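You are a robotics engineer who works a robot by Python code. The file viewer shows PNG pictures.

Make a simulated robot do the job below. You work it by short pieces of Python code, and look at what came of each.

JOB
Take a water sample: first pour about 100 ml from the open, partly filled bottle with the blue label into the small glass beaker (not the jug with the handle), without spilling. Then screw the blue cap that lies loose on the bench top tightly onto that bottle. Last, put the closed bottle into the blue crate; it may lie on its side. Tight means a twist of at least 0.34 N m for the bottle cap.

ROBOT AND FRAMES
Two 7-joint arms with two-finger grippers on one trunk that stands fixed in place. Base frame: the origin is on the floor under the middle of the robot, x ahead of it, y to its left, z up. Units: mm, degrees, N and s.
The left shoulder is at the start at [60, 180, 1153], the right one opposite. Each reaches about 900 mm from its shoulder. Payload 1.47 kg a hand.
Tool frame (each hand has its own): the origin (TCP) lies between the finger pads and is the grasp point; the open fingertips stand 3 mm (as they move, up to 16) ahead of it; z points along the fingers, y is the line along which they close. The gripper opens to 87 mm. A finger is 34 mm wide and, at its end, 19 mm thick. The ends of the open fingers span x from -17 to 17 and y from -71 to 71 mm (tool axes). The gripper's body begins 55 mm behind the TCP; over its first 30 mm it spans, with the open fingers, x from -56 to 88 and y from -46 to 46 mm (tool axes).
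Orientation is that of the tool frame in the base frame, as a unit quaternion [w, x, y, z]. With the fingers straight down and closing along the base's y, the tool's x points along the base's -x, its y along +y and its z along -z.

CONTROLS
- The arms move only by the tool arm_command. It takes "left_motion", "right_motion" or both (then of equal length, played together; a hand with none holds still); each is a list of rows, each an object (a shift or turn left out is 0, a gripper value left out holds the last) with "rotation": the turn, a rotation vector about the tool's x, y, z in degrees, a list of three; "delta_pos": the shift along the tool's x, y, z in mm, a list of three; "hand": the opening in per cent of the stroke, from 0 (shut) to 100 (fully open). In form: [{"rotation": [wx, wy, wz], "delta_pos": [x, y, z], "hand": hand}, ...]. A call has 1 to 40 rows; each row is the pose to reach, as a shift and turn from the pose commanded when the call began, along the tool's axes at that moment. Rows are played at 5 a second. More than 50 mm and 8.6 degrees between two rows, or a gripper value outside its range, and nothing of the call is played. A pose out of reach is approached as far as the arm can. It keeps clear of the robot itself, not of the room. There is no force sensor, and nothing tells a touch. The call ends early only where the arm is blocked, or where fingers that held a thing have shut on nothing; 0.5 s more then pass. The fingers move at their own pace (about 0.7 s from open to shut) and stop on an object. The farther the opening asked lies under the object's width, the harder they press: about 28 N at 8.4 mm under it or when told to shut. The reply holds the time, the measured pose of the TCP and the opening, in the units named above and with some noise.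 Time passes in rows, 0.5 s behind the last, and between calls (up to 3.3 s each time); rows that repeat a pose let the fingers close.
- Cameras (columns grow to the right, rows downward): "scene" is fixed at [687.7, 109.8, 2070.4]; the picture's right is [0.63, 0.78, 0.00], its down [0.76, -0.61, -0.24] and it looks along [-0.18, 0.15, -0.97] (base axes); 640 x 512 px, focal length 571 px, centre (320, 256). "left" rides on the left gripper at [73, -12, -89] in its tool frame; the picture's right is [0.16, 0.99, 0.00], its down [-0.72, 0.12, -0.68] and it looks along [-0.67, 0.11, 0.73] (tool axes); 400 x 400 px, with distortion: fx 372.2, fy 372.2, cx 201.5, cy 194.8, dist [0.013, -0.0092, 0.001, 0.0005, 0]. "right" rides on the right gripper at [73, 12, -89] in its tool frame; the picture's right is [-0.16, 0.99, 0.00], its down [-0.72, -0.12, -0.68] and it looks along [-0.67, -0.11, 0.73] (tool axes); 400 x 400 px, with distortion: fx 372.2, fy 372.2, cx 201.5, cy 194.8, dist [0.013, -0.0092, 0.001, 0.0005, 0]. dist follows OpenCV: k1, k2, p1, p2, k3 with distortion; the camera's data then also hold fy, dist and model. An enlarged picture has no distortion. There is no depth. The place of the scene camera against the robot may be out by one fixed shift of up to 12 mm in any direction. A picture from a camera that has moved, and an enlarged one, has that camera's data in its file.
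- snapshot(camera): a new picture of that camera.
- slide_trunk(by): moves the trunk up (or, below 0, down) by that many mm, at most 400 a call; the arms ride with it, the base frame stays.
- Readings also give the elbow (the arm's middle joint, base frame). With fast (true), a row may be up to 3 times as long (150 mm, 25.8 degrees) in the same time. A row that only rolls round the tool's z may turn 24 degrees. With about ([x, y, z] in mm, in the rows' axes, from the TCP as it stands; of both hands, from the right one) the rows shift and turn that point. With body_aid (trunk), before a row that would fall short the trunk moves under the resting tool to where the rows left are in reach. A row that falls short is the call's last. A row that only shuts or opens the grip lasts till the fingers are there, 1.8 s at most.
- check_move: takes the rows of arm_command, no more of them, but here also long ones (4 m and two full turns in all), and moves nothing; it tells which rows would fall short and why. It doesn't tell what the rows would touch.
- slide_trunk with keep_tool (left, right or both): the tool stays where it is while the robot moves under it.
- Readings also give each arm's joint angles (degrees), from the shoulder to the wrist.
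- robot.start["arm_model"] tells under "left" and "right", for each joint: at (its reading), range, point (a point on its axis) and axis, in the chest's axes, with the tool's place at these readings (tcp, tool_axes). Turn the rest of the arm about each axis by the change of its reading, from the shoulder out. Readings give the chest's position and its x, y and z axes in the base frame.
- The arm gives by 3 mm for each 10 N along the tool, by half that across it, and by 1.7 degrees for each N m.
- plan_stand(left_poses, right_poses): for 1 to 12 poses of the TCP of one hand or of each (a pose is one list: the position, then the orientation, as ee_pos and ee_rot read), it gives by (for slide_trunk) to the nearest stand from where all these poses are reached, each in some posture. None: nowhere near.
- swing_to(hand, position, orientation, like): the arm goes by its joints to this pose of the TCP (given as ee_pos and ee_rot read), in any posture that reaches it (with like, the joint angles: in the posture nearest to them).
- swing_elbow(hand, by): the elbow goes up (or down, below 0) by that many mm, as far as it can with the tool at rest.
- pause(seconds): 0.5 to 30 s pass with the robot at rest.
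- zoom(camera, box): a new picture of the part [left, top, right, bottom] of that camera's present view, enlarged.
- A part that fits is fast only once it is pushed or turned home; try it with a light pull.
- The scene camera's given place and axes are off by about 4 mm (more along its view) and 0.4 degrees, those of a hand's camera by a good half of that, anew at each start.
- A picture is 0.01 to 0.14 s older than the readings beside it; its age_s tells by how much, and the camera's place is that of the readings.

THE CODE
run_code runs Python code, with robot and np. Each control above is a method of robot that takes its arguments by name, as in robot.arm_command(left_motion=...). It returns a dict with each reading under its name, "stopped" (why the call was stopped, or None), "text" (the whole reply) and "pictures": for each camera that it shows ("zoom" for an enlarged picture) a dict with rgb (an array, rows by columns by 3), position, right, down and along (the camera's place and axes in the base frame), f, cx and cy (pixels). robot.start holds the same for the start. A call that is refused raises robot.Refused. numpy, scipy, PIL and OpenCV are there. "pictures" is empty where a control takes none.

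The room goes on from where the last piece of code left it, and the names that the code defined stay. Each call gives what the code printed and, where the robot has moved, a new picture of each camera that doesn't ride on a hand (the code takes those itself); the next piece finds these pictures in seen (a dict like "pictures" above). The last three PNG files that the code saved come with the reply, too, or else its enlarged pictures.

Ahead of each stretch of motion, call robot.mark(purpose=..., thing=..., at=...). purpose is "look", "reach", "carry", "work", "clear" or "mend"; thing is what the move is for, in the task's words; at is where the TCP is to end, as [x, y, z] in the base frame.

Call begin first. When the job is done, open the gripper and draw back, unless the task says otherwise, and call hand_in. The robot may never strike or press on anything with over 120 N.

Request:
begin()

```text
The code runs in /workdir/runs/start0.
t: 0.0
left_ee_pos: [388.6, 255.6, 1427.6]
left_ee_rot: [0.0, 0.0, 1.0, 0.0]
left_opening: 86.8
left_joint angles: [3.7, -3.5, 17.4, 82.7, -19.1, 104.7, 9.4]
left_elbow: [73.9, 294.0, 1499.8]
right_ee_pos: [386.2, -74.2, 1398.1]
right_ee_rot: [0.0, -0.001, 1.0, -0.001]
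right_opening: 86.8
right_joint angles: [-31.3, 5.6, 6.7, 88.0, -16.5, 98.7, 37.2]
right_elbow: [121.6, -263.5, 1505.0]
trunk travel left (down, up): [-153.0, 77.0]
chest position: [30.5, 0.6, 1154.4]
chest axes: [[1.0, 0.0004, 0.0], [-0.0004, 1.0, 0.0], [0.0, 0.0, 1.0]]
at 0 s; pictures: scene
```

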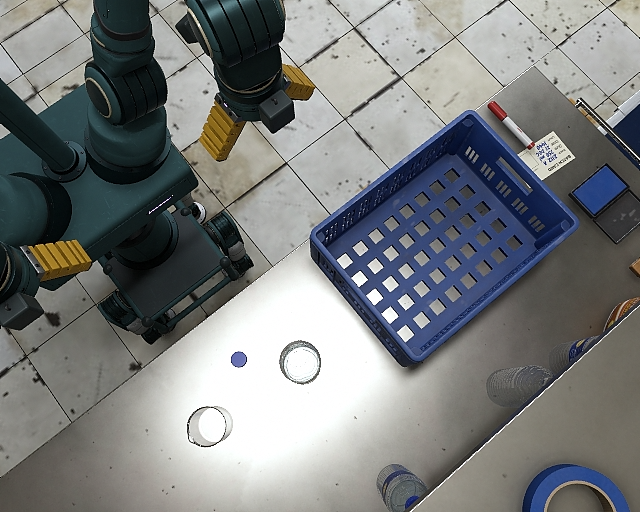

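```python
import numpy as np, json
from PIL import Image
print({k:(v if k not in('pictures',) else None) for k,v in robot.start.items()})
for k,v in robot.start['pictures'].items(): print(k,{a:b for a,b in v.items() if a!='rgb'})
def save(p,name,sc=1):
    im=Image.fromarray(p['rgb'])
    if sc!=1: im=im.resize((int(im.width*sc),int(im.height*sc)),Image.LANCZOS)
    im.save(name)
z=robot.zoom(camera='scene',box=[170,320,340,460]); save(z['pictures']['zoom'],'z1.png')
print(z['text'])
l=robot.snapshot(camera='left'); save(l['pictures']['left'],'l.png',2)
r=robot.snapshot(camera='right'); save(r['pictures']['right'],'r.png',2)
```

```text
{'stopped': None, 'text': 't: 0.0\nleft_ee_pos: [388.6, 255.6, 1427.6]\nleft_ee_rot: [0.0, 0.0, 1.0, 0.0]\nleft_opening: 86.8\nleft_joint angles: [3.7, -3.5, 17.4, 82.7, -19.1, 104.7, 9.4]\nleft_elbow: [73.9, 294.0, 1499.8]\nright_ee_pos: [386.2, -74.2, 1398.1]\nright_ee_rot: [0.0, -0.001, 1.0, -0.001]\nright_opening: 86.8\nright_joint angles: [-31.3, 5.6, 6.7, 88.0, -16.5, 98.7, 37.2]\nright_elbow: [121.6, -263.5, 1505.0]\ntrunk travel left (down, up): [-153.0, 77.0]\nchest position: [30.5, 0.6, 1154.4]\nchest axes: [[1.0, 0.0004, 0.0], [-0.0004, 1.0, 0.0], [0.0, 0.0, 1.0]]', 't': 0.0, 'left_ee_pos': [388.6, 255.6, 1427.6], 'left_ee_rot': [0.0, 0.0, 1.0, 0.0], 'left_opening': 86.8, 'left_joint angles': [3.7, -3.5, 17.4, 82.7, -19.1, 104.7, 9.4], 'left_elbow': [73.9, 294.0, 1499.8], 'right_ee_pos': [386.2, -74.2, 1398.1], 'right_ee_rot': [0.0, -0.001, 1.0, -0.001], 'right_opening': 86.8, 'right_joint angles': [-31.3, 5.6, 6.7, 88.0, -16.5, 98.7, 37.2], 'right_elbow': [121.6, -263.5, 1505.0], 'trunk travel left (down, up)': [-153.0, 77.0], 'chest position': [30.5, 0.6, 1154.4], 'chest axes': [[1.0, 0.0004, 0.0], [-0.0004, 1.0, 0.0], [0.0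, 0.0, 1.0]], 'pictures': None, 'arm_model': {'left': {'at': [3.68, -3.48, 17.35, 82.72, -19.07, 104.68, 9.42], 'range': [[-129.0, 129.0], [-84.0, 118.0], [-147.0, 147.0], [2.0, 147.0], [-164.0, 164.0], [-115.0, 115.0], [-172.0, 172.0]], 'point': [[30.0, 122.9, -155.6], [30.0, 179.7, 0.0], [23.4, 216.7, 102.5], [44.3, 295.4, 346.9], [140.1, 291.9, 408.4], [358.1, 255.9, 466.4], [358.1, 255.9, 396.4]], 'axis': [[0.0, 0.3429, 0.9394], [-0.0641, 0.9374, -0.3422], [0.0606, -0.3386, -0.939], [0.2359, 0.9189, -0.3161], [-0.9544, 0.1578, -0.2535], [0.1632, 0.9866, 0.0], [0.0, 0.0, 1.0]], 'slides': [False, False, False, False, False, False, False], 'tcp': [358.1, 255.9, 273.9], 'tool_axes': [[-1.0, -0.0005, 0.0], [-0.0005, 1.0, 0.0], [0.0, 0.0, -1.0]]}, 'right': {'at': [-31.3, 5.58, 6.68, 88.03, -16.52, 98.74, 37.23], 'range': [[-129.0, 129.0], [-84.0, 118.0], [-147.0, 147.0], [2.0, 147.0], [-164.0, 164.0], [-115.0, 115.0], [-172.0, 172.0]], 'point': [[30.0, -122.9, -155.6], [30.0, -179.7, 0.0], [39.1, -211.8, 104.0], [89.7, -263.8, 351.1], [176.4, -211.2, 403.0], [356.1, -74.5, 437.7], [356.1, -74.5, 367.7]], 'axis': [[0.0, 0.3429, -0.9394], [-0.5195, 0.8026, 0.293], [0.0831, -0.2938, 0.9523], [-0.6149, 0.7368, 0.281], [0.7866, 0.5985, 0.152], [-0.6055, 0.7958, 0.0], [0.0, 0.0001, -1.0]], 'slides': [False, False, False, False, False, False, False], 'tcp': [356.1, -74.5, 245.3], 'tool_axes': [[-1.0, -0.0006, 0.0], [-0.0006, 1.0, 0.0001], [0.0, 0.0001, -1.0]]}}}
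scene {'position': array([ 687.7,  109.8, 2070.4]), 'right': array([0.6284, 0.7779, 0.    ]), 'down': array([ 0.7561, -0.6107, -0.2353]), 'along': array([-0.1831,  0.1479, -0.9719]), 'f': 571.3, 'cx': 320.0, 'cy': 256.0, 'age_s': 0.094}
right {'position': array([ 313.4,  -63.6, 1486.3]), 'right': array([1.562e-01, 9.877e-01, 5.000e-04]), 'down': array([ 0.725 , -0.115 ,  0.6791]), 'along': array([ 0.6708, -0.1058, -0.734 ]), 'f': 372.2, 'cx': 201.5, 'cy': 194.8, 'fy': 372.2, 'dist': array([ 0.013 , -0.0092,  0.001 ,  0.0005,  0.    ]), 'model': 'radial', 'age_s': 0.097}
left {'position': array([ 315.5,  244. , 1517.3]), 'right': array([-1.579e-01,  9.874e-01, -4.000e-04]), 'down': array([0.7239, 0.1162, 0.6801]), 'along': array([ 0.6716,  0.1071, -0.7331]), 'f': 372.2, 'cx': 201.5, 'cy': 194.8, 'fy': 372.2, 'dist': array([ 0.013 , -0.0092,  0.001 ,  0.0005,  0.    ]), 'model': 'radial', 'age_s': 0.111}
3.66 times; it has an f, cx and cy of its own
at 0 s; pictures: z1.png, l.png, r.png
```

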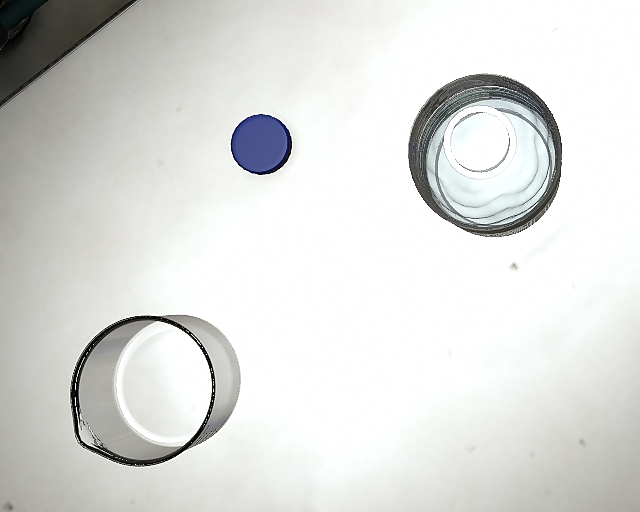

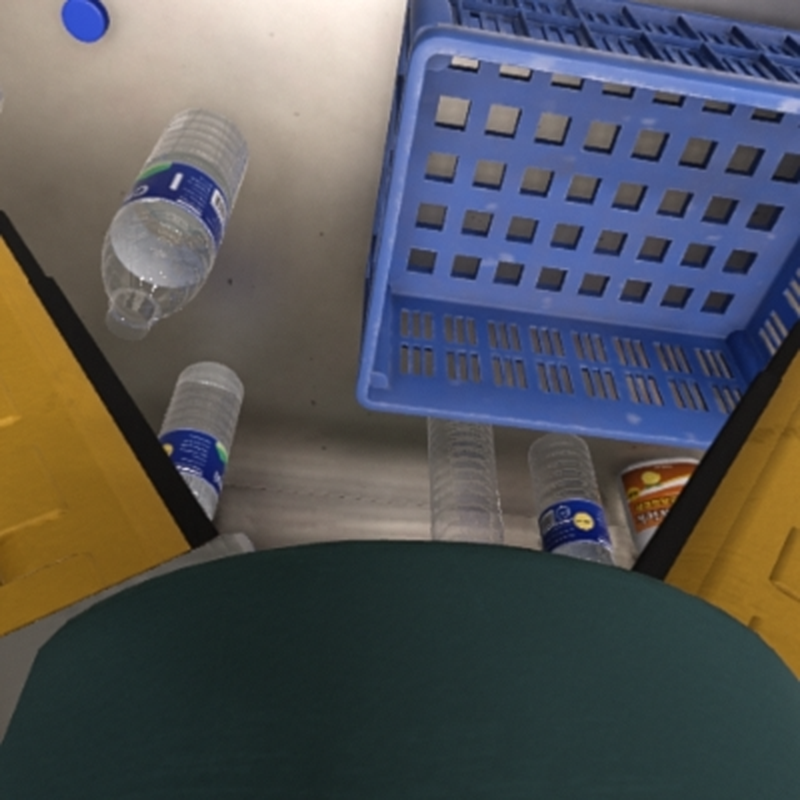

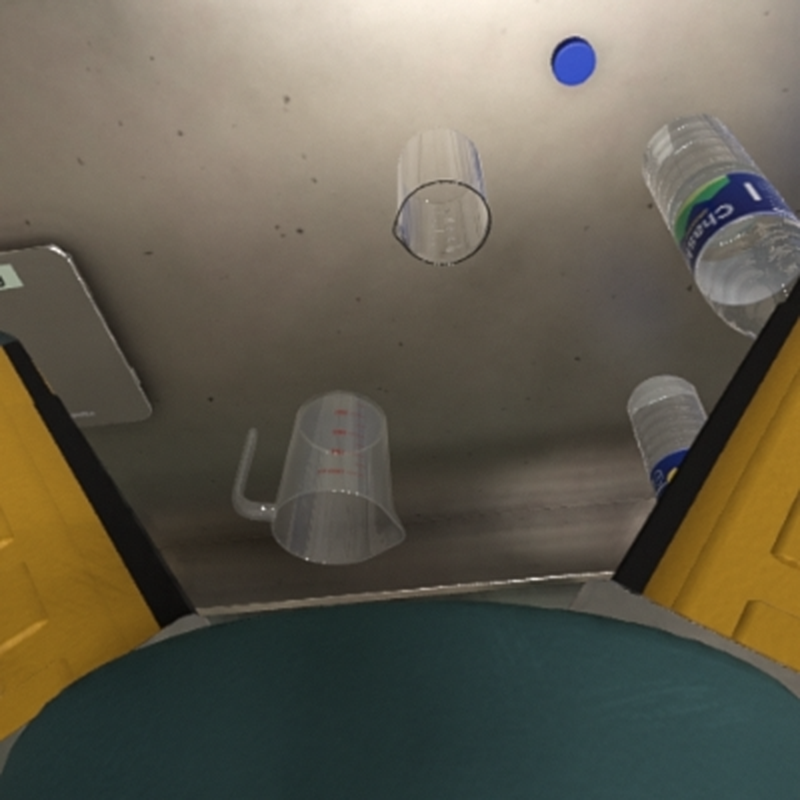

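```python
import cv2
from scipy.spatial.transform import Rotation as Rot
def ray(p,u,v):
    fy=p.get('fy',p['f'])
    if 'dist' in p and p['dist'] is not None:
        K=np.array([[p['f'],0,p['cx']],[0,fy,p['cy']],[0,0,1.]])
        x,y=cv2.undistortPoints(np.array([[[u,v]]],float),K,np.array(p['dist'],float))[0,0]
    else: x,y=(u-p['cx'])/p['f'],(v-p['cy'])/fy
    d=np.array(p['along'])+x*np.array(p['right'])+y*np.array(p['down'])
    return np.array(p['position'],float),d/np.linalg.norm(d)
def proj(p,X):
    X=np.atleast_2d(X)-p['position']
    c=np.stack([X@p['right'],X@p['down'],X@p['along']],1)
    fy=p.get('fy',p['f'])
    K=np.array([[p['f'],0,p['cx']],[0,fy,p['cy']],[0,0,1.]])
    d=p.get('dist',None)
    d=np.zeros(5) if d is None else np.array(d,float)
    return cv2.projectPoints(c,np.zeros(3),np.zeros(3),K,d)[0][:,0]
def tri(*rs):
    A=np.zeros((3,3));b=np.zeros(3)
    for o,d in rs:
        M=np.eye(3)-np.outer(d,d);A+=M;b+=M@o
    X=np.linalg.solve(A,b)
    return X,[round(float(np.linalg.norm(np.cross(X-o,d))),1) for o,d in rs]
def onz(p,u,v,z):
    o,d=ray(p,u,v);return o+d*(z-o[2])/d[2]
Z1=z['pictures']['zoom'];L0=l['pictures']['left'];R0=r['pictures']['right'];S0=robot.start['pictures']['scene']
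ZL=robot.zoom(camera='left',box=[0,0,180,180])['pictures']['zoom'];save(ZL,'a.png')
ZR=robot.zoom(camera='right',box=[180,0,400,200])['pictures']['zoom'];save(ZR,'b.png')
ZR2=robot.zoom(camera='right',box=[180,50,270,140])['pictures']['zoom'];save(ZR2,'c.png')
for p in (ZL,ZR,ZR2): print(p['rgb'].shape,{a:b for a,b in p.items() if a!='rgb'})
```

```text
(400, 400, 3) {'position': array([ 315.5,  244. , 1517.3]), 'right': array([-1.579e-01,  9.874e-01, -4.000e-04]), 'down': array([0.7239, 0.1162, 0.6801]), 'along': array([ 0.6716,  0.1071, -0.7331]), 'f': 828.2, 'cx': 447.5, 'cy': 432.9, 'age_s': 0.111}
(400, 400, 3) {'position': array([ 313.4,  -63.6, 1486.3]), 'right': array([1.562e-01, 9.877e-01, 5.000e-04]), 'down': array([ 0.725 , -0.115 ,  0.6791]), 'along': array([ 0.6708, -0.1058, -0.734 ]), 'f': 678.7, 'cx': 39.2, 'cy': 372.6, 'age_s': 0.097}
(400, 400, 3) {'position': array([ 313.4,  -63.6, 1486.3]), 'right': array([1.562e-01, 9.877e-01, 5.000e-04]), 'down': array([ 0.725 , -0.115 ,  0.6791]), 'along': array([ 0.6708, -0.1058, -0.734 ]), 'f': 1655.0, 'cx': 95.4, 'cy': 643.4, 'age_s': 0.097}
at 0 s; pictures: a.png, b.png, c.png
```

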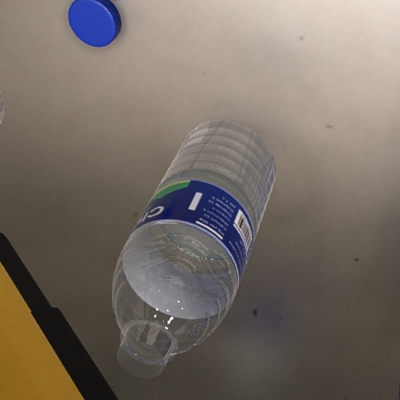

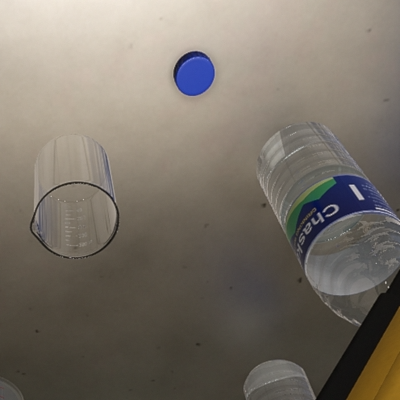

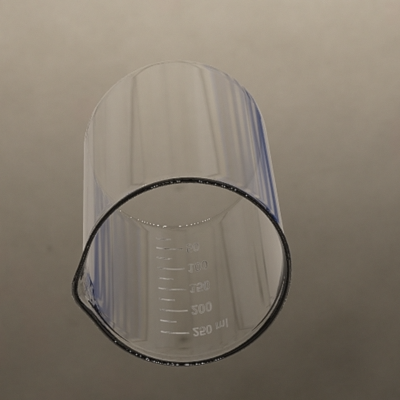

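```python
print({a:b for a,b in Z1.items() if a!='rgb'})
print('cap top',tri(ray(Z1,260,143.5),ray(ZL,92,23),ray(ZR,195,76)))
print('cap top LR',tri(ray(ZL,92,23),ray(ZR,195,76)))
print('mouth',tri(ray(Z1,479,141),ray(ZL,141,359)))
print('beaker rim',tri(ray(Z1,143,390),ray(ZR2,185,271)))
def Z(cam,box,name,sc=2):
    p=robot.zoom(camera=cam,box=box)['pictures']['zoom'];save(p,name,sc);return p
ZLm=Z('left',[35,110,105,180],'a.png')
ZLc=Z('left',[15,0,82,67],'b.png')
ZSb=Z('scene',[250,320,356,405],'c.png',1.5)
```

```text
{'position': array([ 687.7,  109.8, 2070.4]), 'right': array([0.6284, 0.7779, 0.    ]), 'down': array([ 0.7561, -0.6107, -0.2353]), 'along': array([-0.1831,  0.1479, -0.9719]), 'f': 2089.2, 'cx': 557.7, 'cy': -234.1, 'age_s': 0.094}
cap top (array([531.88159842,  29.77430605, 909.80356813]), [3.9, 1.6, 2.4])
cap top LR (array([531.21535385,  31.93657704, 911.14176382]), [0.3, 0.3])
mouth (array([ 623.52032881,  118.71741168, 1149.59414254]), [0.8, 0.8])
beaker rim (array([602.12265449, -81.95652171, 992.23376042]), [3.7, 3.7])
at 0 s; pictures: a.png, b.png, c.png
```

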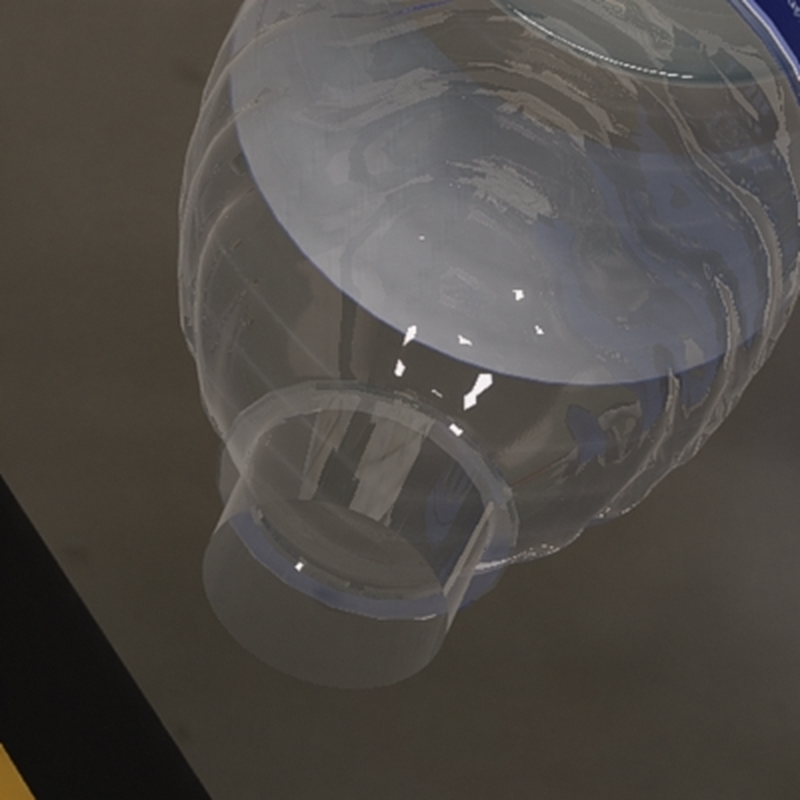

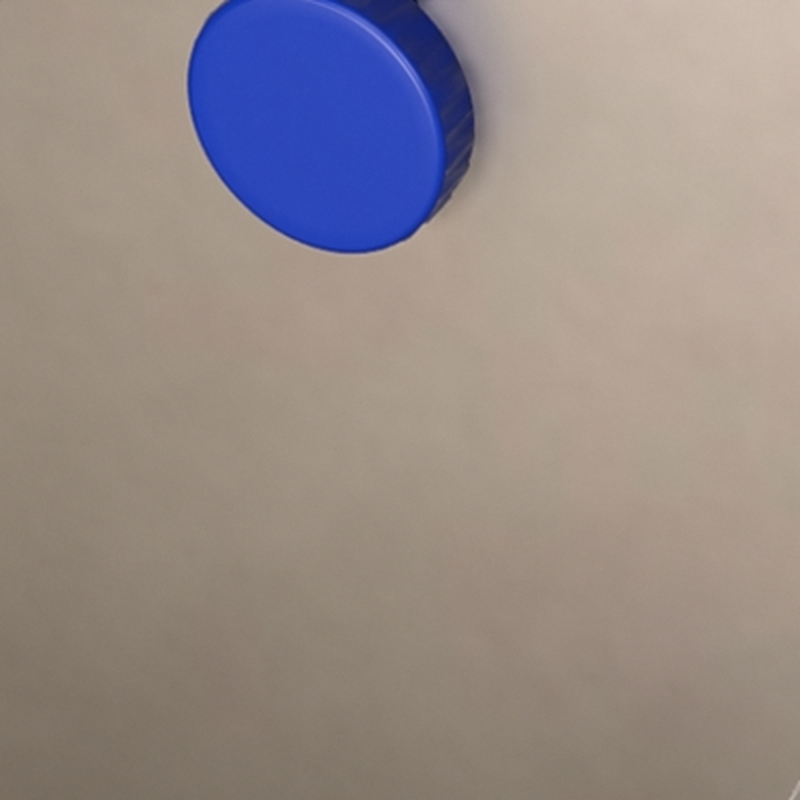

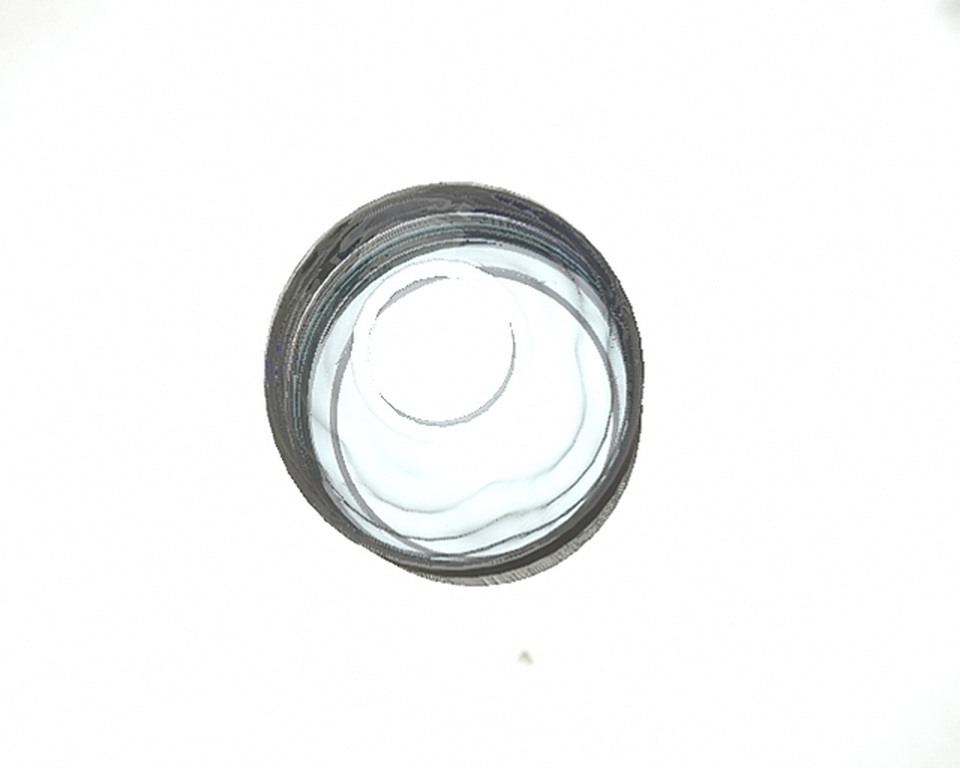

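```python
for p,uv in ((Z1,(514,266)),(Z1,(582,442)),(Z1,(529,446)),(Z1,(450,353)),(ZL,(255,313)),(ZL,(330,127)),(ZL,(301,38)),(ZR,(300,281)),(ZR,(94,334)),(ZR,(200,268)),(Z1,(9,507)),(Z1,(178,108))):
    print(uv,onz(p,*uv,899).round(1))
ZLb=Z('left',[45,45,135,135],'a.png',2.5)
ZRb=Z('right',[300,50,400,170],'b.png',2.5)
ZRc=Z('right',[253,0,320,67],'c.png',2)
```

```text
(514, 266) [670.3  93.2 899. ]
(582, 442) [764.7  64.3 899. ]
(529, 446) [748.5  41.  899. ]
(450, 353) [684.3  37.8 899. ]
(255, 313) [764.3 140.5 899. ]
(330, 127) [583.5 196.3 899. ]
(301, 38) [522.7 172.1 899. ]
(300, 281) [763.7 142.2 899. ]
(94, 334) [801.6 -78.4 899. ]
(200, 268) [730.9  38.6 899. ]
(9, 507) [ 599.  -193.3  899. ]
(178, 108) [486.6   1.4 899. ]
at 0 s; pictures: a.png, b.png, c.png
```

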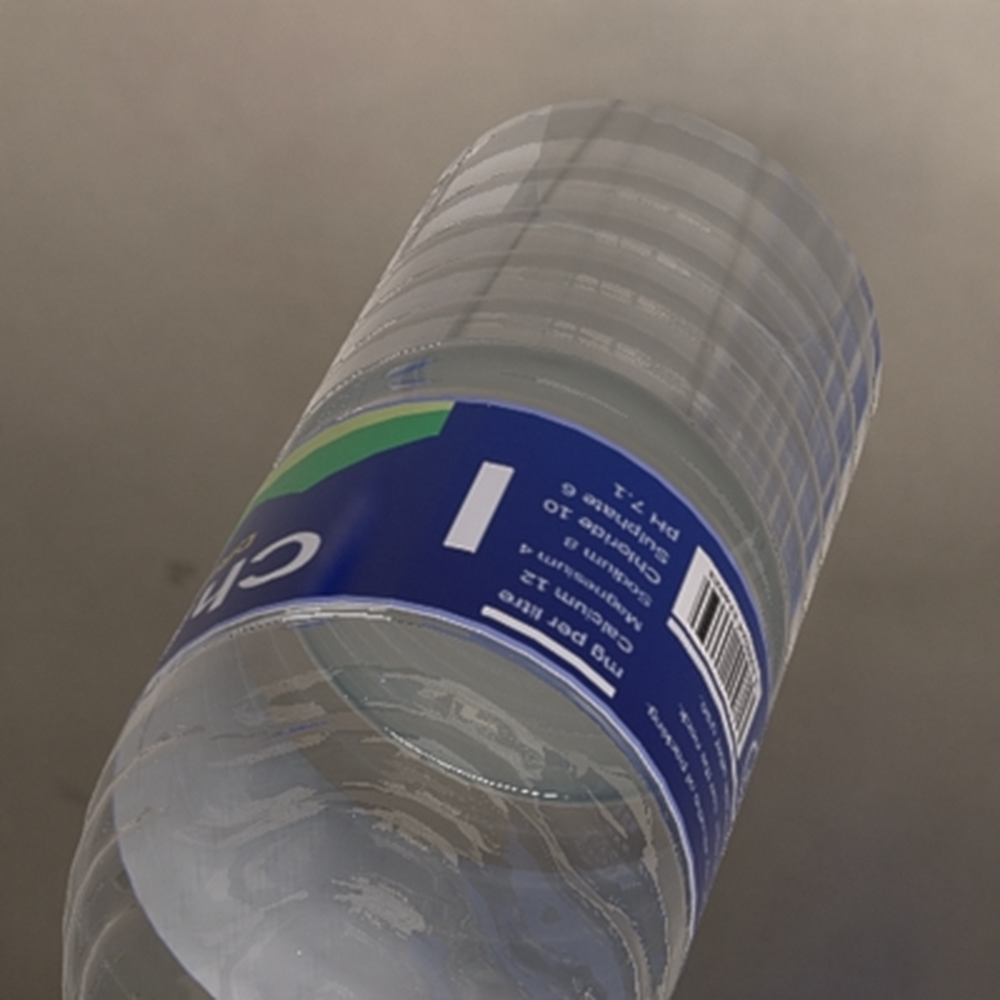

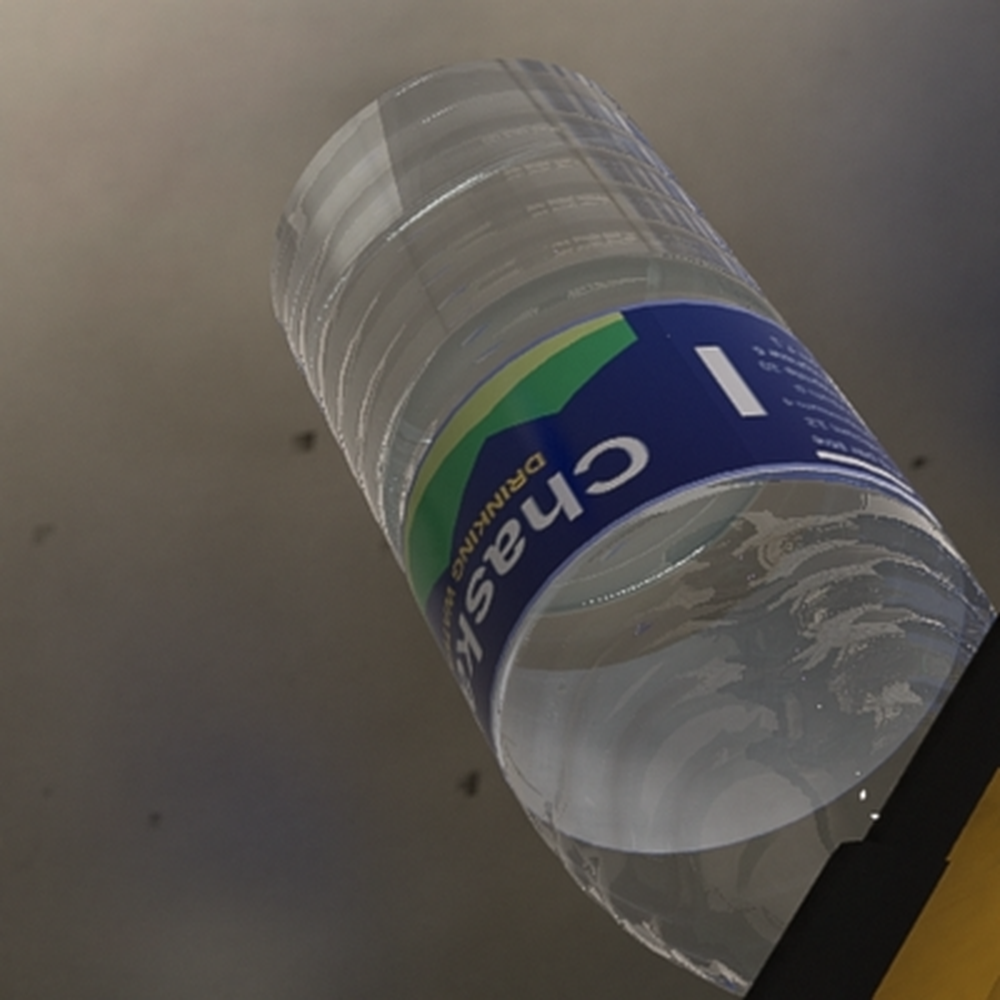

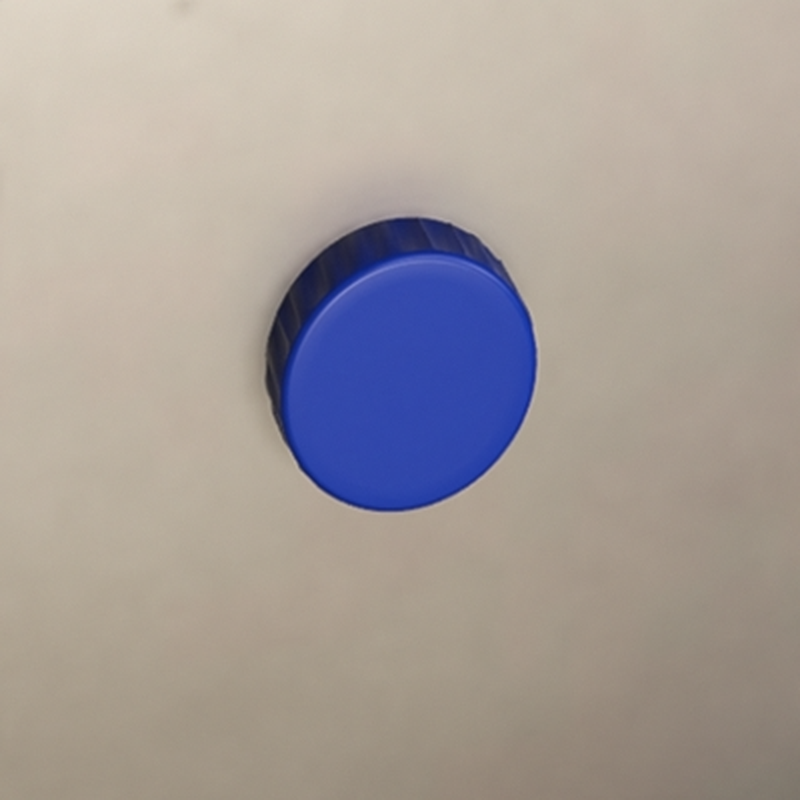

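```python
from scipy.optimize import least_squares
def px(pts,sc): return [((u+0.5)/sc-0.5,(v+0.5)/sc-0.5) for u,v in pts]
def fitc(obs,x0,fix={}):
    names=['x','y','z','r'];free=[i for i,n in enumerate(names) if n not in fix]
    x0=np.array(x0,float)
    for n,v in fix.items(): x0[names.index(n)]=v
    rays=[ray(p,u,v) for p,pts in obs for u,v in pts]
    def res(q):
        x=x0.copy();x[free]=q
        return [np.linalg.norm((o+d*(x[2]-o[2])/d[2])[:2]-x[:2])-x[3] for o,d in rays]
    s=least_squares(res,x0[free]);x=x0.copy();x[free]=s.x
    return x.round(1),round(float(np.sqrt(np.mean(s.fun**2))),2)
print('spot',tri(ray(ZL,255,313),ray(ZR,300,281)))
print('spot2',tri(ray(ZLb,*px([(180,572)],2.5)[0]),ray(ZRb,*px([(305,440)],2.5)[0])),tri(ray(ZL,330,127),ray(ZRb,*px([(920,463)],2.5)[0])))
print('label top',fitc([(ZLb,px([(160,668),(230,622),(340,598),(450,613),(550,665),(640,755),(690,860)],2.5)),(ZLm,px([(230,80),(255,190),(330,285),(450,358),(600,383),(720,360)],2)),(ZRb,px([(495,680),(540,580),(640,500),(780,464),(880,483),(560,828),(680,853),(800,818),(900,745)],2.5))],[623,118,1070,35]))
print('label bot',fitc([(ZLb,px([(280,465),(360,412),(455,400),(560,422),(650,478),(730,570),(768,660)],2.5)),(ZRb,px([(408,490),(450,410),(530,345),(620,310),(700,302),(770,318)],2.5))],[623,118,1030,35]))
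print('water',fitc([(ZLb,px([(330,385),(385,355),(440,343),(540,350),(640,385),(720,455),(390,728),(450,770),(540,797),(320,660)],2.5)),(ZRb,px([(585,604),(650,588),(700,562),(740,520),(400,410),(470,320),(560,268),(650,255),(720,272)],2.5))],[623,118,1010,35]))
print('base',fitc([(ZLb,px([(480,140),(550,105),(620,98),(700,112),(780,160),(850,240),(878,320)],2.5)),(ZRb,px([(273,250),(300,175),(380,98),(470,60),(550,62),(600,85)],2.5))],[623,118,905,35]))
print('cap top',fitc([(ZLc,px([(188,80),(205,160),(260,225),(350,253),(425,222),(445,150),(420,70),(370,18),(200,25)],2)),(ZRc,px([(283,400),(300,465),(385,511),(470,485),(525,420),(537,355),(505,280),(430,251),(350,280),(300,340)],2))],[531,32,911,15]))
print('cap bot',fitc([(ZLc,px([(474,120),(462,60),(435,20),(470,165)],2)),(ZRc,px([(266,370),(283,300),(340,238),(410,217),(470,232)],2))],[531,32,900,15],{'x':531.2,'y':32}))
print('mouth',fitc([(ZLm,px([(203,570),(225,630),(280,672),(355,688),(420,672),(443,630),(310,500),(380,525)],2))],[623,118,1149,14],{'x':622}))
print('rim',fitc([(ZR2,[(188,180),(250,196),(283,235),(289,280),(265,330),(195,363),(140,355),(95,235),(130,196)]),(Z1,[(155,317),(195,337),(213,385),(200,430),(135,464),(75,380),(100,335)])],[602,-82,992,35]))
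```

```text
spot (array([761.52559091, 141.07076145, 902.33787132]), [0.3, 0.3])
spot2 (array([620.064866  ,  74.38081087, 989.90811691]), [6.4, 6.4]) (array([588.50978737, 188.3694244 , 987.92752429]), [42.2, 42.2])
label top (array([ 620. ,  121.5, 1063.8,   36.3]), 0.55)
label bot (array([ 620.3,  121.5, 1009.9,   36.1]), 0.56)
water (array([619.1, 122.2, 992.7,  35.1]), 0.55)
base (array([620.8, 122.5, 908.9,  35.5]), 0.36)
cap top (array([531.2,  32.1, 911.7,  15.9]), 0.22)
cap bot (array([531.2,  32. , 898.5,  16. ]), 0.16)
mouth (array([ 622. ,  120.2, 1152.9,   12.8]), 0.16)
rim (array([602. , -81. , 994.8,  34.8]), 2.41)
at 0 s; pictures: none, as the robot has not moved
```

```python
ZLk=Z('left',[170,0,400,230],'a.png',2.5)
ZSk=Z('scene',[290,95,640,375],'b.png',1.5)
for z_ in (1200,1250,1300,1350,1400):
    print(z_,onz(S0,410,511,z_).round(),onz(S0,639,309,z_).round(),onz(R0,100,305,z_).round(),onz(R0,305,287,z_).round())
print('bench edge',onz(S0,0,478,900).round(),onz(S0,305,243,900).round(),onz(S0,535,66,900).round())
```

```text
1200 [ 892.  108. 1200.] [ 896.  570. 1200.] [ 765. -283. 1200.] [ 765.    7. 1200.]
1250 [ 881.  108. 1250.] [ 884.  544. 1250.] [ 686. -245. 1250.] [ 686.   -5. 1250.]
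1300 [ 869.  108. 1300.] [ 872.  517. 1300.] [ 607. -206. 1300.] [ 607.  -18. 1300.]
1350 [ 857.  108. 1350.] [ 860.  491. 1350.] [ 529. -168. 1350.] [ 528.  -30. 1350.]
1400 [ 845.  108. 1400.] [ 848.  464. 1400.] [ 450. -130. 1400.] [ 450.  -42. 1400.]
bench edge [ 422. -468.  900.] [425. 281. 900.] [428. 953. 900.]
at 0 s; pictures: a.png, b.png
```

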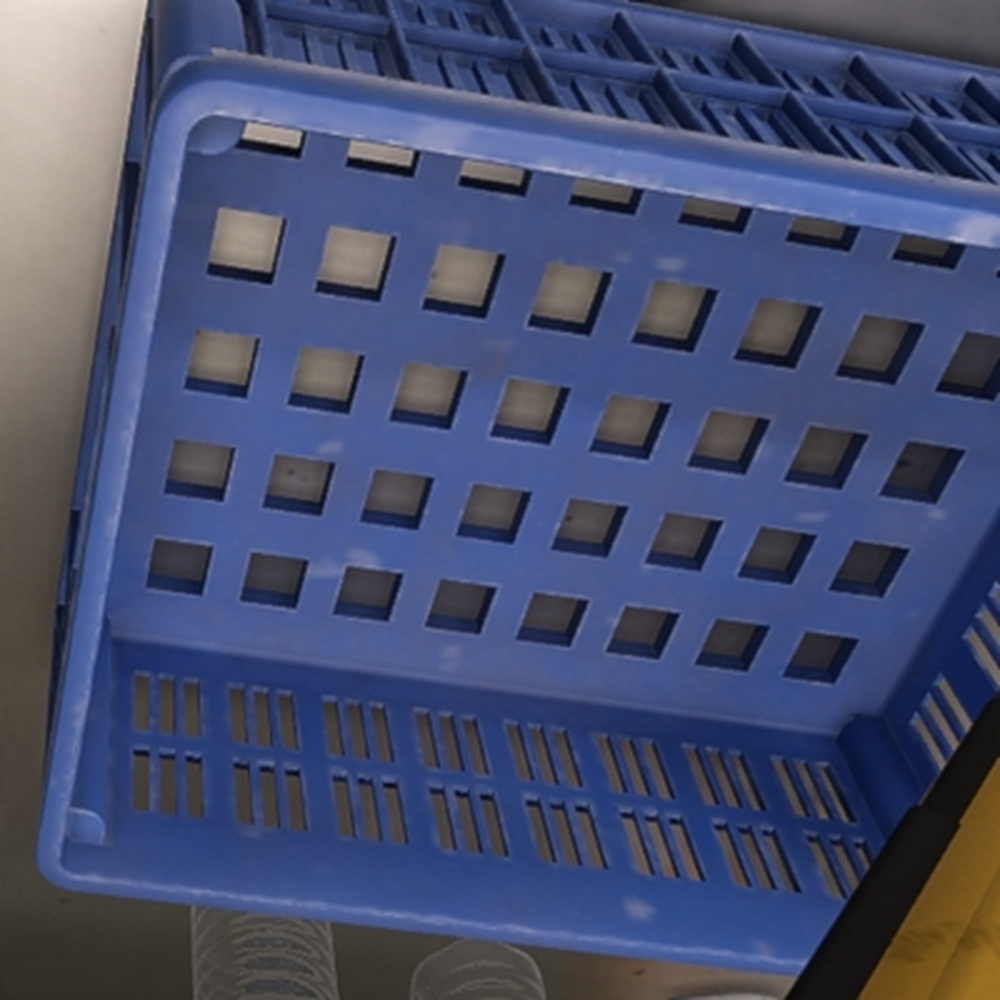

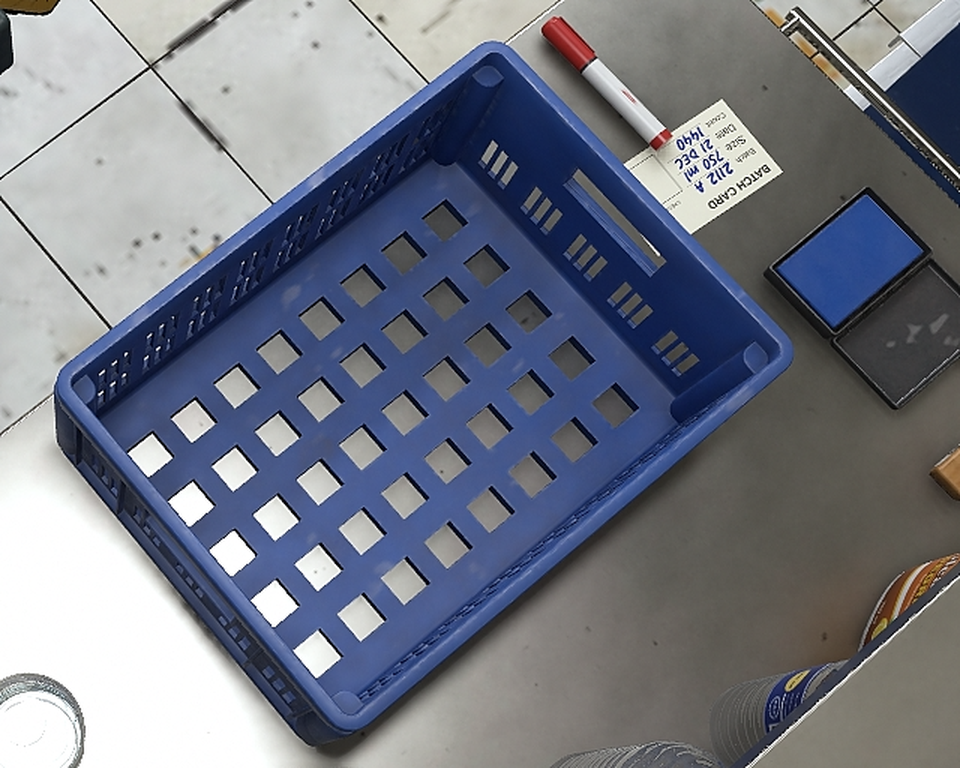

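```python
def T2(a,pa,sa,b,pb,sb): return tri(ray(a,*px([pa],sa)[0]),ray(b,*px([pb],sb)[0]))
print('corner near',T2(ZLk,(195,122),2.5,ZSk,(71,380),1.5))
print('corner far',T2(ZLk,(62,868),2.5,ZSk,(350,715),1.5))
print('hole',T2(ZLk,(152,538),2.5,ZSk,(316,679),1.5),T2(ZLk,(835,684),2.5,ZSk,(639,407),1.5),T2(ZLk,(146,586),2.5,ZSk,(316,679),1.5))
for uv in ((55,378),(495,40),(795,352),(350,730)): print(onz(ZSk,*px([uv],1.5)[0],1045).round())
AM=robot.start['arm_model']
def fk(hand,q,chest=np.array([30.5,0.6,1154.4]),pts=False):
    m=AM[hand];R=np.eye(3);t=np.zeros(3);P=[]
    for i in range(7):
        p=np.array(m['point'][i]);a=np.array(m['axis'][i]);a=a/np.linalg.norm(a)
        P.append(R@p+t+chest)
        Ri=Rot.from_rotvec(a*np.radians(q[i]-m['at'][i])).as_matrix()
        t=R@(p-Ri@p)+t;R=R@Ri
    pos=R@np.array(m['tcp'])+t+chest;Rt=R@np.array(m['tool_axes']).T
    return (pos,Rt,np.array(P)) if pts else (pos,Rt)
def ik(hand,pos,Rt,q0,chest=np.array([30.5,0.6,1154.4]),w=0.02):
    rg=np.array(AM[hand]['range']);q0=np.clip(np.array(q0,float),rg[:,0]+.1,rg[:,1]-.1)
    def f(q):
        p,R=fk(hand,q,chest)
        return np.r_[p-pos,np.degrees(Rot.from_matrix(R@Rt.T).as_rotvec())*5,w*(q-q0)]
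    s=least_squares(f,q0,bounds=(rg[:,0],rg[:,1]))
    return s.x,np.linalg.norm(s.fun[:6])
def Rax(ax,deg): return Rot.from_euler(ax,deg,degrees=True).as_matrix()
RD=np.array([[-1.,0,0],[0,1,0],[0,0,-1]])
RH=Rax('y',-90)@RD
print(RH.round(2))
st=robot.start
def interp(p0,R0_,p1,R1_,s):
    rv=Rot.from_matrix(R1_@R0_.T).as_rotvec()
    return np.array(p0)*(1-s)+np.array(p1)*s,Rot.from_rotvec(rv*s).as_matrix()@R0_
for yaw in (0,-10,10):
  q=np.array(st['left_joint angles']);Rg=Rax('z',yaw)@RH
  way=[(st['left_ee_pos'],RD),([510,122,1035],Rg),([620,122,1035],Rg),([602,45,1030],Rax('z',yaw)@Rax('x',92)@RH)]
  print('yaw',yaw)
  for a,b in zip(way[:-1],way[1:]):
    for s in np.linspace(0.1,1,10):
        p,R=interp(*a,*b,s);q,e=ik('left',p,R,q)
    print(q.round(),round(e,1),fk('left',q,pts=True)[2][[3,5]].round().tolist())
```

```text
corner near (array([ 462.12129826,  282.26905338, 1072.41971495]), [0.1, 0.1])
corner far (array([ 743.11615181,  282.40282065, 1067.2682787 ]), [0.1, 0.1])
hole (array([717.50915106, 314.54789693, 865.39815099]), [0.2, 0.2]) (array([715.27441122, 634.61322108, 913.38839428]), [0.9, 0.9]) (array([716.68351693, 309.54424252, 906.5790467 ]), [1.8, 1.8])
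[ 448.  279. 1045.]
[ 450.  683. 1045.]
[ 751.  684. 1045.]
[ 752.  280. 1045.]
[[-0.  0.  1.]
 [ 0.  1.  0.]
 [-1.  0. -0.]]
yaw 0
[ -20.   52.  -12.  144. -164.  103.  172.] 19.7 [[355.0, 155.0, 1371.0], [316.0, 101.0, 1039.0]]
[ -23.   54.  -18.  124. -164.   84.  172.] 26.0 [[356.0, 140.0, 1367.0], [427.0, 96.0, 1039.0]]
[ -62.   80.  -53.  124. -150.   69.  119.] 0.0 [[257.0, -92.0, 1299.0], [409.0, 45.0, 1030.0]]
yaw -10
[  83.  118.   87.  144. -164.   53.   33.] 66.8 [[137.0, 416.0, 885.0], [334.0, 216.0, 1074.0]]
[  68.  118.   94.  124. -164.   46.   31.] 57.6 [[216.0, 390.0, 898.0], [444.0, 206.0, 1067.0]]
[  61.  118.   93.  126. -164.   53.  -59.] 90.3 [[249.0, 370.0, 905.0], [439.0, 154.0, 1082.0]]
yaw 10
[  -1.   53.    8.  142. -164.  109.  158.] 0.0 [[374.0, 234.0, 1336.0], [320.0, 89.0, 1035.0]]
[  -6.   53.    1.  123. -164.   90.  158.] 0.0 [[372.0, 213.0, 1344.0], [430.0, 89.0, 1035.0]]
[ -36.   61.  -19.  121. -145.   84.   82.] 0.0 [[340.0, 58.0, 1357.0], [412.0, 12.0, 1030.0]]
at 0 s; pictures: none, as the robot has not moved
```

```python
def q2R(q): return Rot.from_quat([q[1],q[2],q[3],q[0]]).as_matrix()
def R2q(R):
    x,y,z_,w=Rot.from_matrix(R).as_quat();return [float(w),float(x),float(y),float(z_)]
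CMD={h:(np.array(st[h+'_ee_pos'],float),q2R(st[h+'_ee_rot'])) for h in('left','right')}
def rows(h,poses):
    p0,R0_=CMD[h];out=[]
    for P in poses:
        r_={'delta_pos':(R0_.T@(np.array(P[0])-p0)).tolist(),'rotation':np.degrees(Rot.from_matrix(R0_.T@P[1]).as_rotvec()).tolist()}
        if len(P)>2 and P[2] is not None: r_['hand']=float(P[2])
        out.append(r_)
    return out
def steps(h,poses):
    P=[CMD[h]]+list(poses)
    return max(np.linalg.norm(np.array(a[0])-b[0]) for a,b in zip(P,P[1:])).round(1),max(np.degrees(Rot.from_matrix(a[1].T@b[1]).magnitude()) for a,b in zip(P,P[1:])).round(1)
LAST=st
def report(o,hs=('left','right')):
    print('t',o['t'],'stopped',o['stopped'],'chest',o['chest position'])
    for h in hs:
        e=np.degrees(Rot.from_matrix(q2R(o[h+'_ee_rot'])@CMD[h][1].T).as_rotvec())
        print(h,o[h+'_ee_pos'],'perr',(np.array(o[h+'_ee_pos'])-CMD[h][0]).round(1),'rerr',e.round(2),'open',o[h+'_opening'],'q',o[h+'_joint angles'],'elb',o[h+'_elbow'])
def go(left=None,right=None,quiet=False,**kw):
    global LAST
    a={}
    if left: a['left_motion']=rows('left',left)
    if right: a['right_motion']=rows('right',right)
    o=robot.arm_command(**a,**kw);LAST=o
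    if left: CMD['left']=(np.array(left[-1][0],float),left[-1][1])
    if right: CMD['right']=(np.array(right[-1][0],float),right[-1][1])
    if o['stopped']: print(o['text'])
    if not quiet: report(o,[h for h,v in(('left',left),('right',right)) if v])
    return o
def chk(left=None,right=None):
    a={}
    if left: a['left_motion']=rows('left',left)
    if right: a['right_motion']=rows('right',right)
    o=robot.check_move(**a);print(o['text']);return o
def ease(n): 
    s=np.arange(1,n+1)/n;return s*s*(3-2*s)*0.7+0.3*s
def bez(P,s):
    P=[np.array(p,float) for p in P]
    while len(P)>1: P=[a*(1-s)+b*s for a,b in zip(P,P[1:])]
    return P[0]
def path(h,p1,R1_,n,via=[],hand=None,frm=None):
    p0,R0_=(frm or CMD[h])[:2]
    return [(bez([p0]+via+[p1],s),interp(p0,R0_,p1,R1_,s)[1],hand) for s in ease(n)]
for yaw in (0,-10,-20):
    Rg=Rax('z',yaw)@RH
    B=np.array([620.3,121.7,1030])
    P=path('left',B-85*Rg[:,2],Rg,16)
    P+=path('left',B,Rg,5,frm=P[-1])
    print(steps('left',P));o=chk(left=P)
print({k:v for k,v in o.items() if k!='text'})
```

```text
(np.float64(37.3), np.float64(7.6))
left hand would fall short: row 11, 12, 13, 14, 15, 16, 17, 18, 19, 20, 21 (row 11: joint 4 at its end (1 is at the shoulder); short by 17.0 mm and 4.0 degrees; another posture of the arm reaches the last pose; with body_aid the robot looks for a place from which the rows are in reach)
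(np.float64(37.0), np.float64(7.6))
left hand would fall short: row 11, 12, 13, 14, 15 (row 11: joint 4 at its end (1 is at the shoulder); short by 11.0 mm and 2.0 degrees; another posture of the arm reaches the last pose; with body_aid the robot looks for a place from which the rows are in reach)
(np.float64(36.8), np.float64(7.7))
every row is in reach
{'stopped': None, 'every row is in reach': '', 'pictures': {}}
at 0 s; pictures: scene
```

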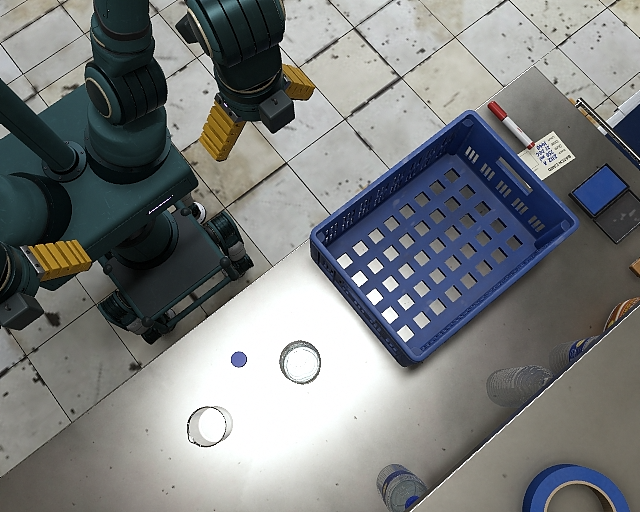

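```python
LW=192.5
B=np.array([620.3,121.7,1030.])
def approach(yaw,n=18,back=70,yawmid=0):
    Rg=Rax('z',yaw)@RH
    w0=CMD['left'][0]-LW*CMD['left'][1][:,2];w1=B-(back+LW)*Rg[:,2]
    P=[]
    for s in ease(n):
        R=Rax('z',yaw*s+yawmid*np.sin(np.pi*s))@Rax('y',-90*s)@RD
        w=bez([w0,[385,190,1350],w1+[12,0,110],w1],s)
        P.append((w+LW*R[:,2],R,100))
    return P,Rg
for yaw,ym in ((0,0),(0,15),(8,0),(8,10),(15,0),(-10,0)):
    P,Rg=approach(yaw,22,yawmid=ym)
    print('--',yaw,ym,steps('left',P))
    P+=[(B,Rg)]
    P+=[(B*(1-s)+np.array([602,45,1030])*s,Rg@Rax('z',95*s)) for s in (0.25,.5,.75,1)]
    P+=[(P[-1][0],Rg@Rax('z',a)) for a in range(115,360,20)]
    o=chk(left=P)
P,Rg=approach(8,22)
for p in P: print(p[0].round(),(p[0]-LW*p[1][:,2]).round())
```

```text
-- 0 0 (np.float64(36.7), np.float64(5.5))
left hand would fall short: row 32, 34, 35, 36, 37, 38, 39, 40 (row 32: the arm would meet the other arm; short by 0.0 mm and 218.0 degrees; another posture of the arm reaches the last pose; with body_aid the robot looks for a place from which the rows are in reach)
-- 0 15 (np.float64(35.4), np.float64(5.5))
left hand would fall short: row 32, 34, 35, 36, 37, 38, 39, 40 (row 32: the arm would meet the other arm; short by 0.0 mm and 218.0 degrees; another posture of the arm reaches the last pose; with body_aid the robot looks for a place from which the rows are in reach)
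-- 8 0 (np.float64(37.0), np.float64(5.5))
every row is in reach
-- 8 10 (np.float64(36.0), np.float64(5.6))
every row is in reach
-- 15 0 (np.float64(37.4), np.float64(5.6))
every row is in reach
-- -10 0 (np.float64(36.4), np.float64(5.5))
left hand would fall short: row 31, 34, 35, 36, 37, 38, 39, 40 (row 31: the arm would meet the other arm; short by 0.0 mm and 218.0 degrees; another posture of the arm reaches the last pose; with body_aid the robot looks for a place from which the rows are in reach)
[ 394.  252. 1413.] [ 388.  252. 1606.]
[ 401.  247. 1393.] [ 388.  247. 1585.]
[ 411.  240. 1368.] [ 388.  240. 1559.]
[ 422.  232. 1340.] [ 387.  232. 1529.]
[ 434.  223. 1309.] [ 386.  222. 1495.]
[ 447.  212. 1276.] [ 385.  211. 1459.]
[ 461.  201. 1244.] [ 384.  198. 1420.]
[ 475.  190. 1212.] [ 383.  185. 1381.]
[ 489.  178. 1182.] [ 381.  172. 1342.]
[ 502.  166. 1154.] [ 379.  159. 1303.]
[ 513.  155. 1129.] [ 378.  146. 1265.]
[ 524.  145. 1107.] [ 376.  134. 1229.]
[ 533.  136. 1088.] [ 374.  122. 1196.]
[ 540.  129. 1072.] [ 372.  113. 1165.]
[ 545.  122. 1060.] [ 370.  104. 1137.]
[ 549.  118. 1050.] [ 368.   98. 1112.]
[ 551.  114. 1042.] [ 366.   93. 1090.]
[ 552.  112. 1037.] [ 365.   89. 1072.]
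[ 553.  112. 1034.] [ 363.   87. 1057.]
[ 552.  111. 1032.] [ 362.   86. 1045.]
[ 552.  112. 1031.] [ 361.   85. 1036.]
[ 551.  112. 1030.] [ 360.   85. 1030.]
at 0 s; pictures: scene
```

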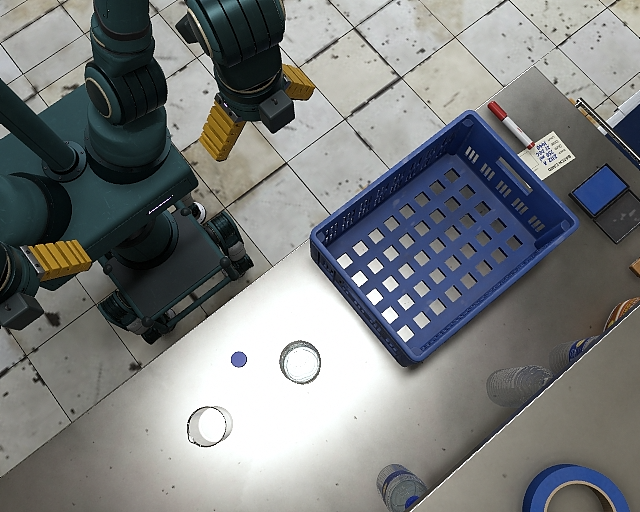

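```python
P,Rg=approach(8,22,back=72,yawmid=10)
robot.mark(purpose='reach',thing='open bottle with the blue label',at=B.tolist())
o=go(left=P)
L1=robot.snapshot(camera='left')['pictures']['left'];save(L1,'a.png',2)
R1=robot.snapshot(camera='right')['pictures']['right'];save(R1,'b.png',2)
print(o['text'])
```

```text
t 4.8 stopped None chest [30.5, 0.8, 1154.2]
left [549.0, 113.6, 1029.2] perr [-0.   1.9 -0.8] rerr [ 0.01 -0.16 -0.05] open 86.8 q [-7.1, 53.1, 1.7, 135.2, -164.1, 101.2, 161.1] elb [370.6, 205.3, 1342.3]
t: 4.8
left_ee_pos: [549.0, 113.6, 1029.2]
left_ee_rot: [0.706, -0.049, 0.704, 0.049]
left_opening: 86.8
left_joint angles: [-7.1, 53.1, 1.7, 135.2, -164.1, 101.2, 161.1]
left_elbow: [370.6, 205.3, 1342.3]
right_ee_pos: [386.2, -73.9, 1398.1]
right_ee_rot: [0.0, -0.001, 1.0, -0.001]
right_opening: 86.8
right_joint angles: [-31.3, 5.6, 6.7, 88.0, -16.5, 98.8, 37.2]
right_elbow: [120.4, -265.8, 1501.7]
left joints allow a turn about the tool's z of: [270.0, -10.0]
trunk travel left (down, up): [-153.0, 77.0]
chest position: [30.5, 0.8, 1154.2]
chest axes: [[1.0, 0.0, 0.0], [0.0, 1.0, -0.0002], [0.0, 0.0002, 1.0]]
at 5 s; pictures: scene, a.png, b.png
```

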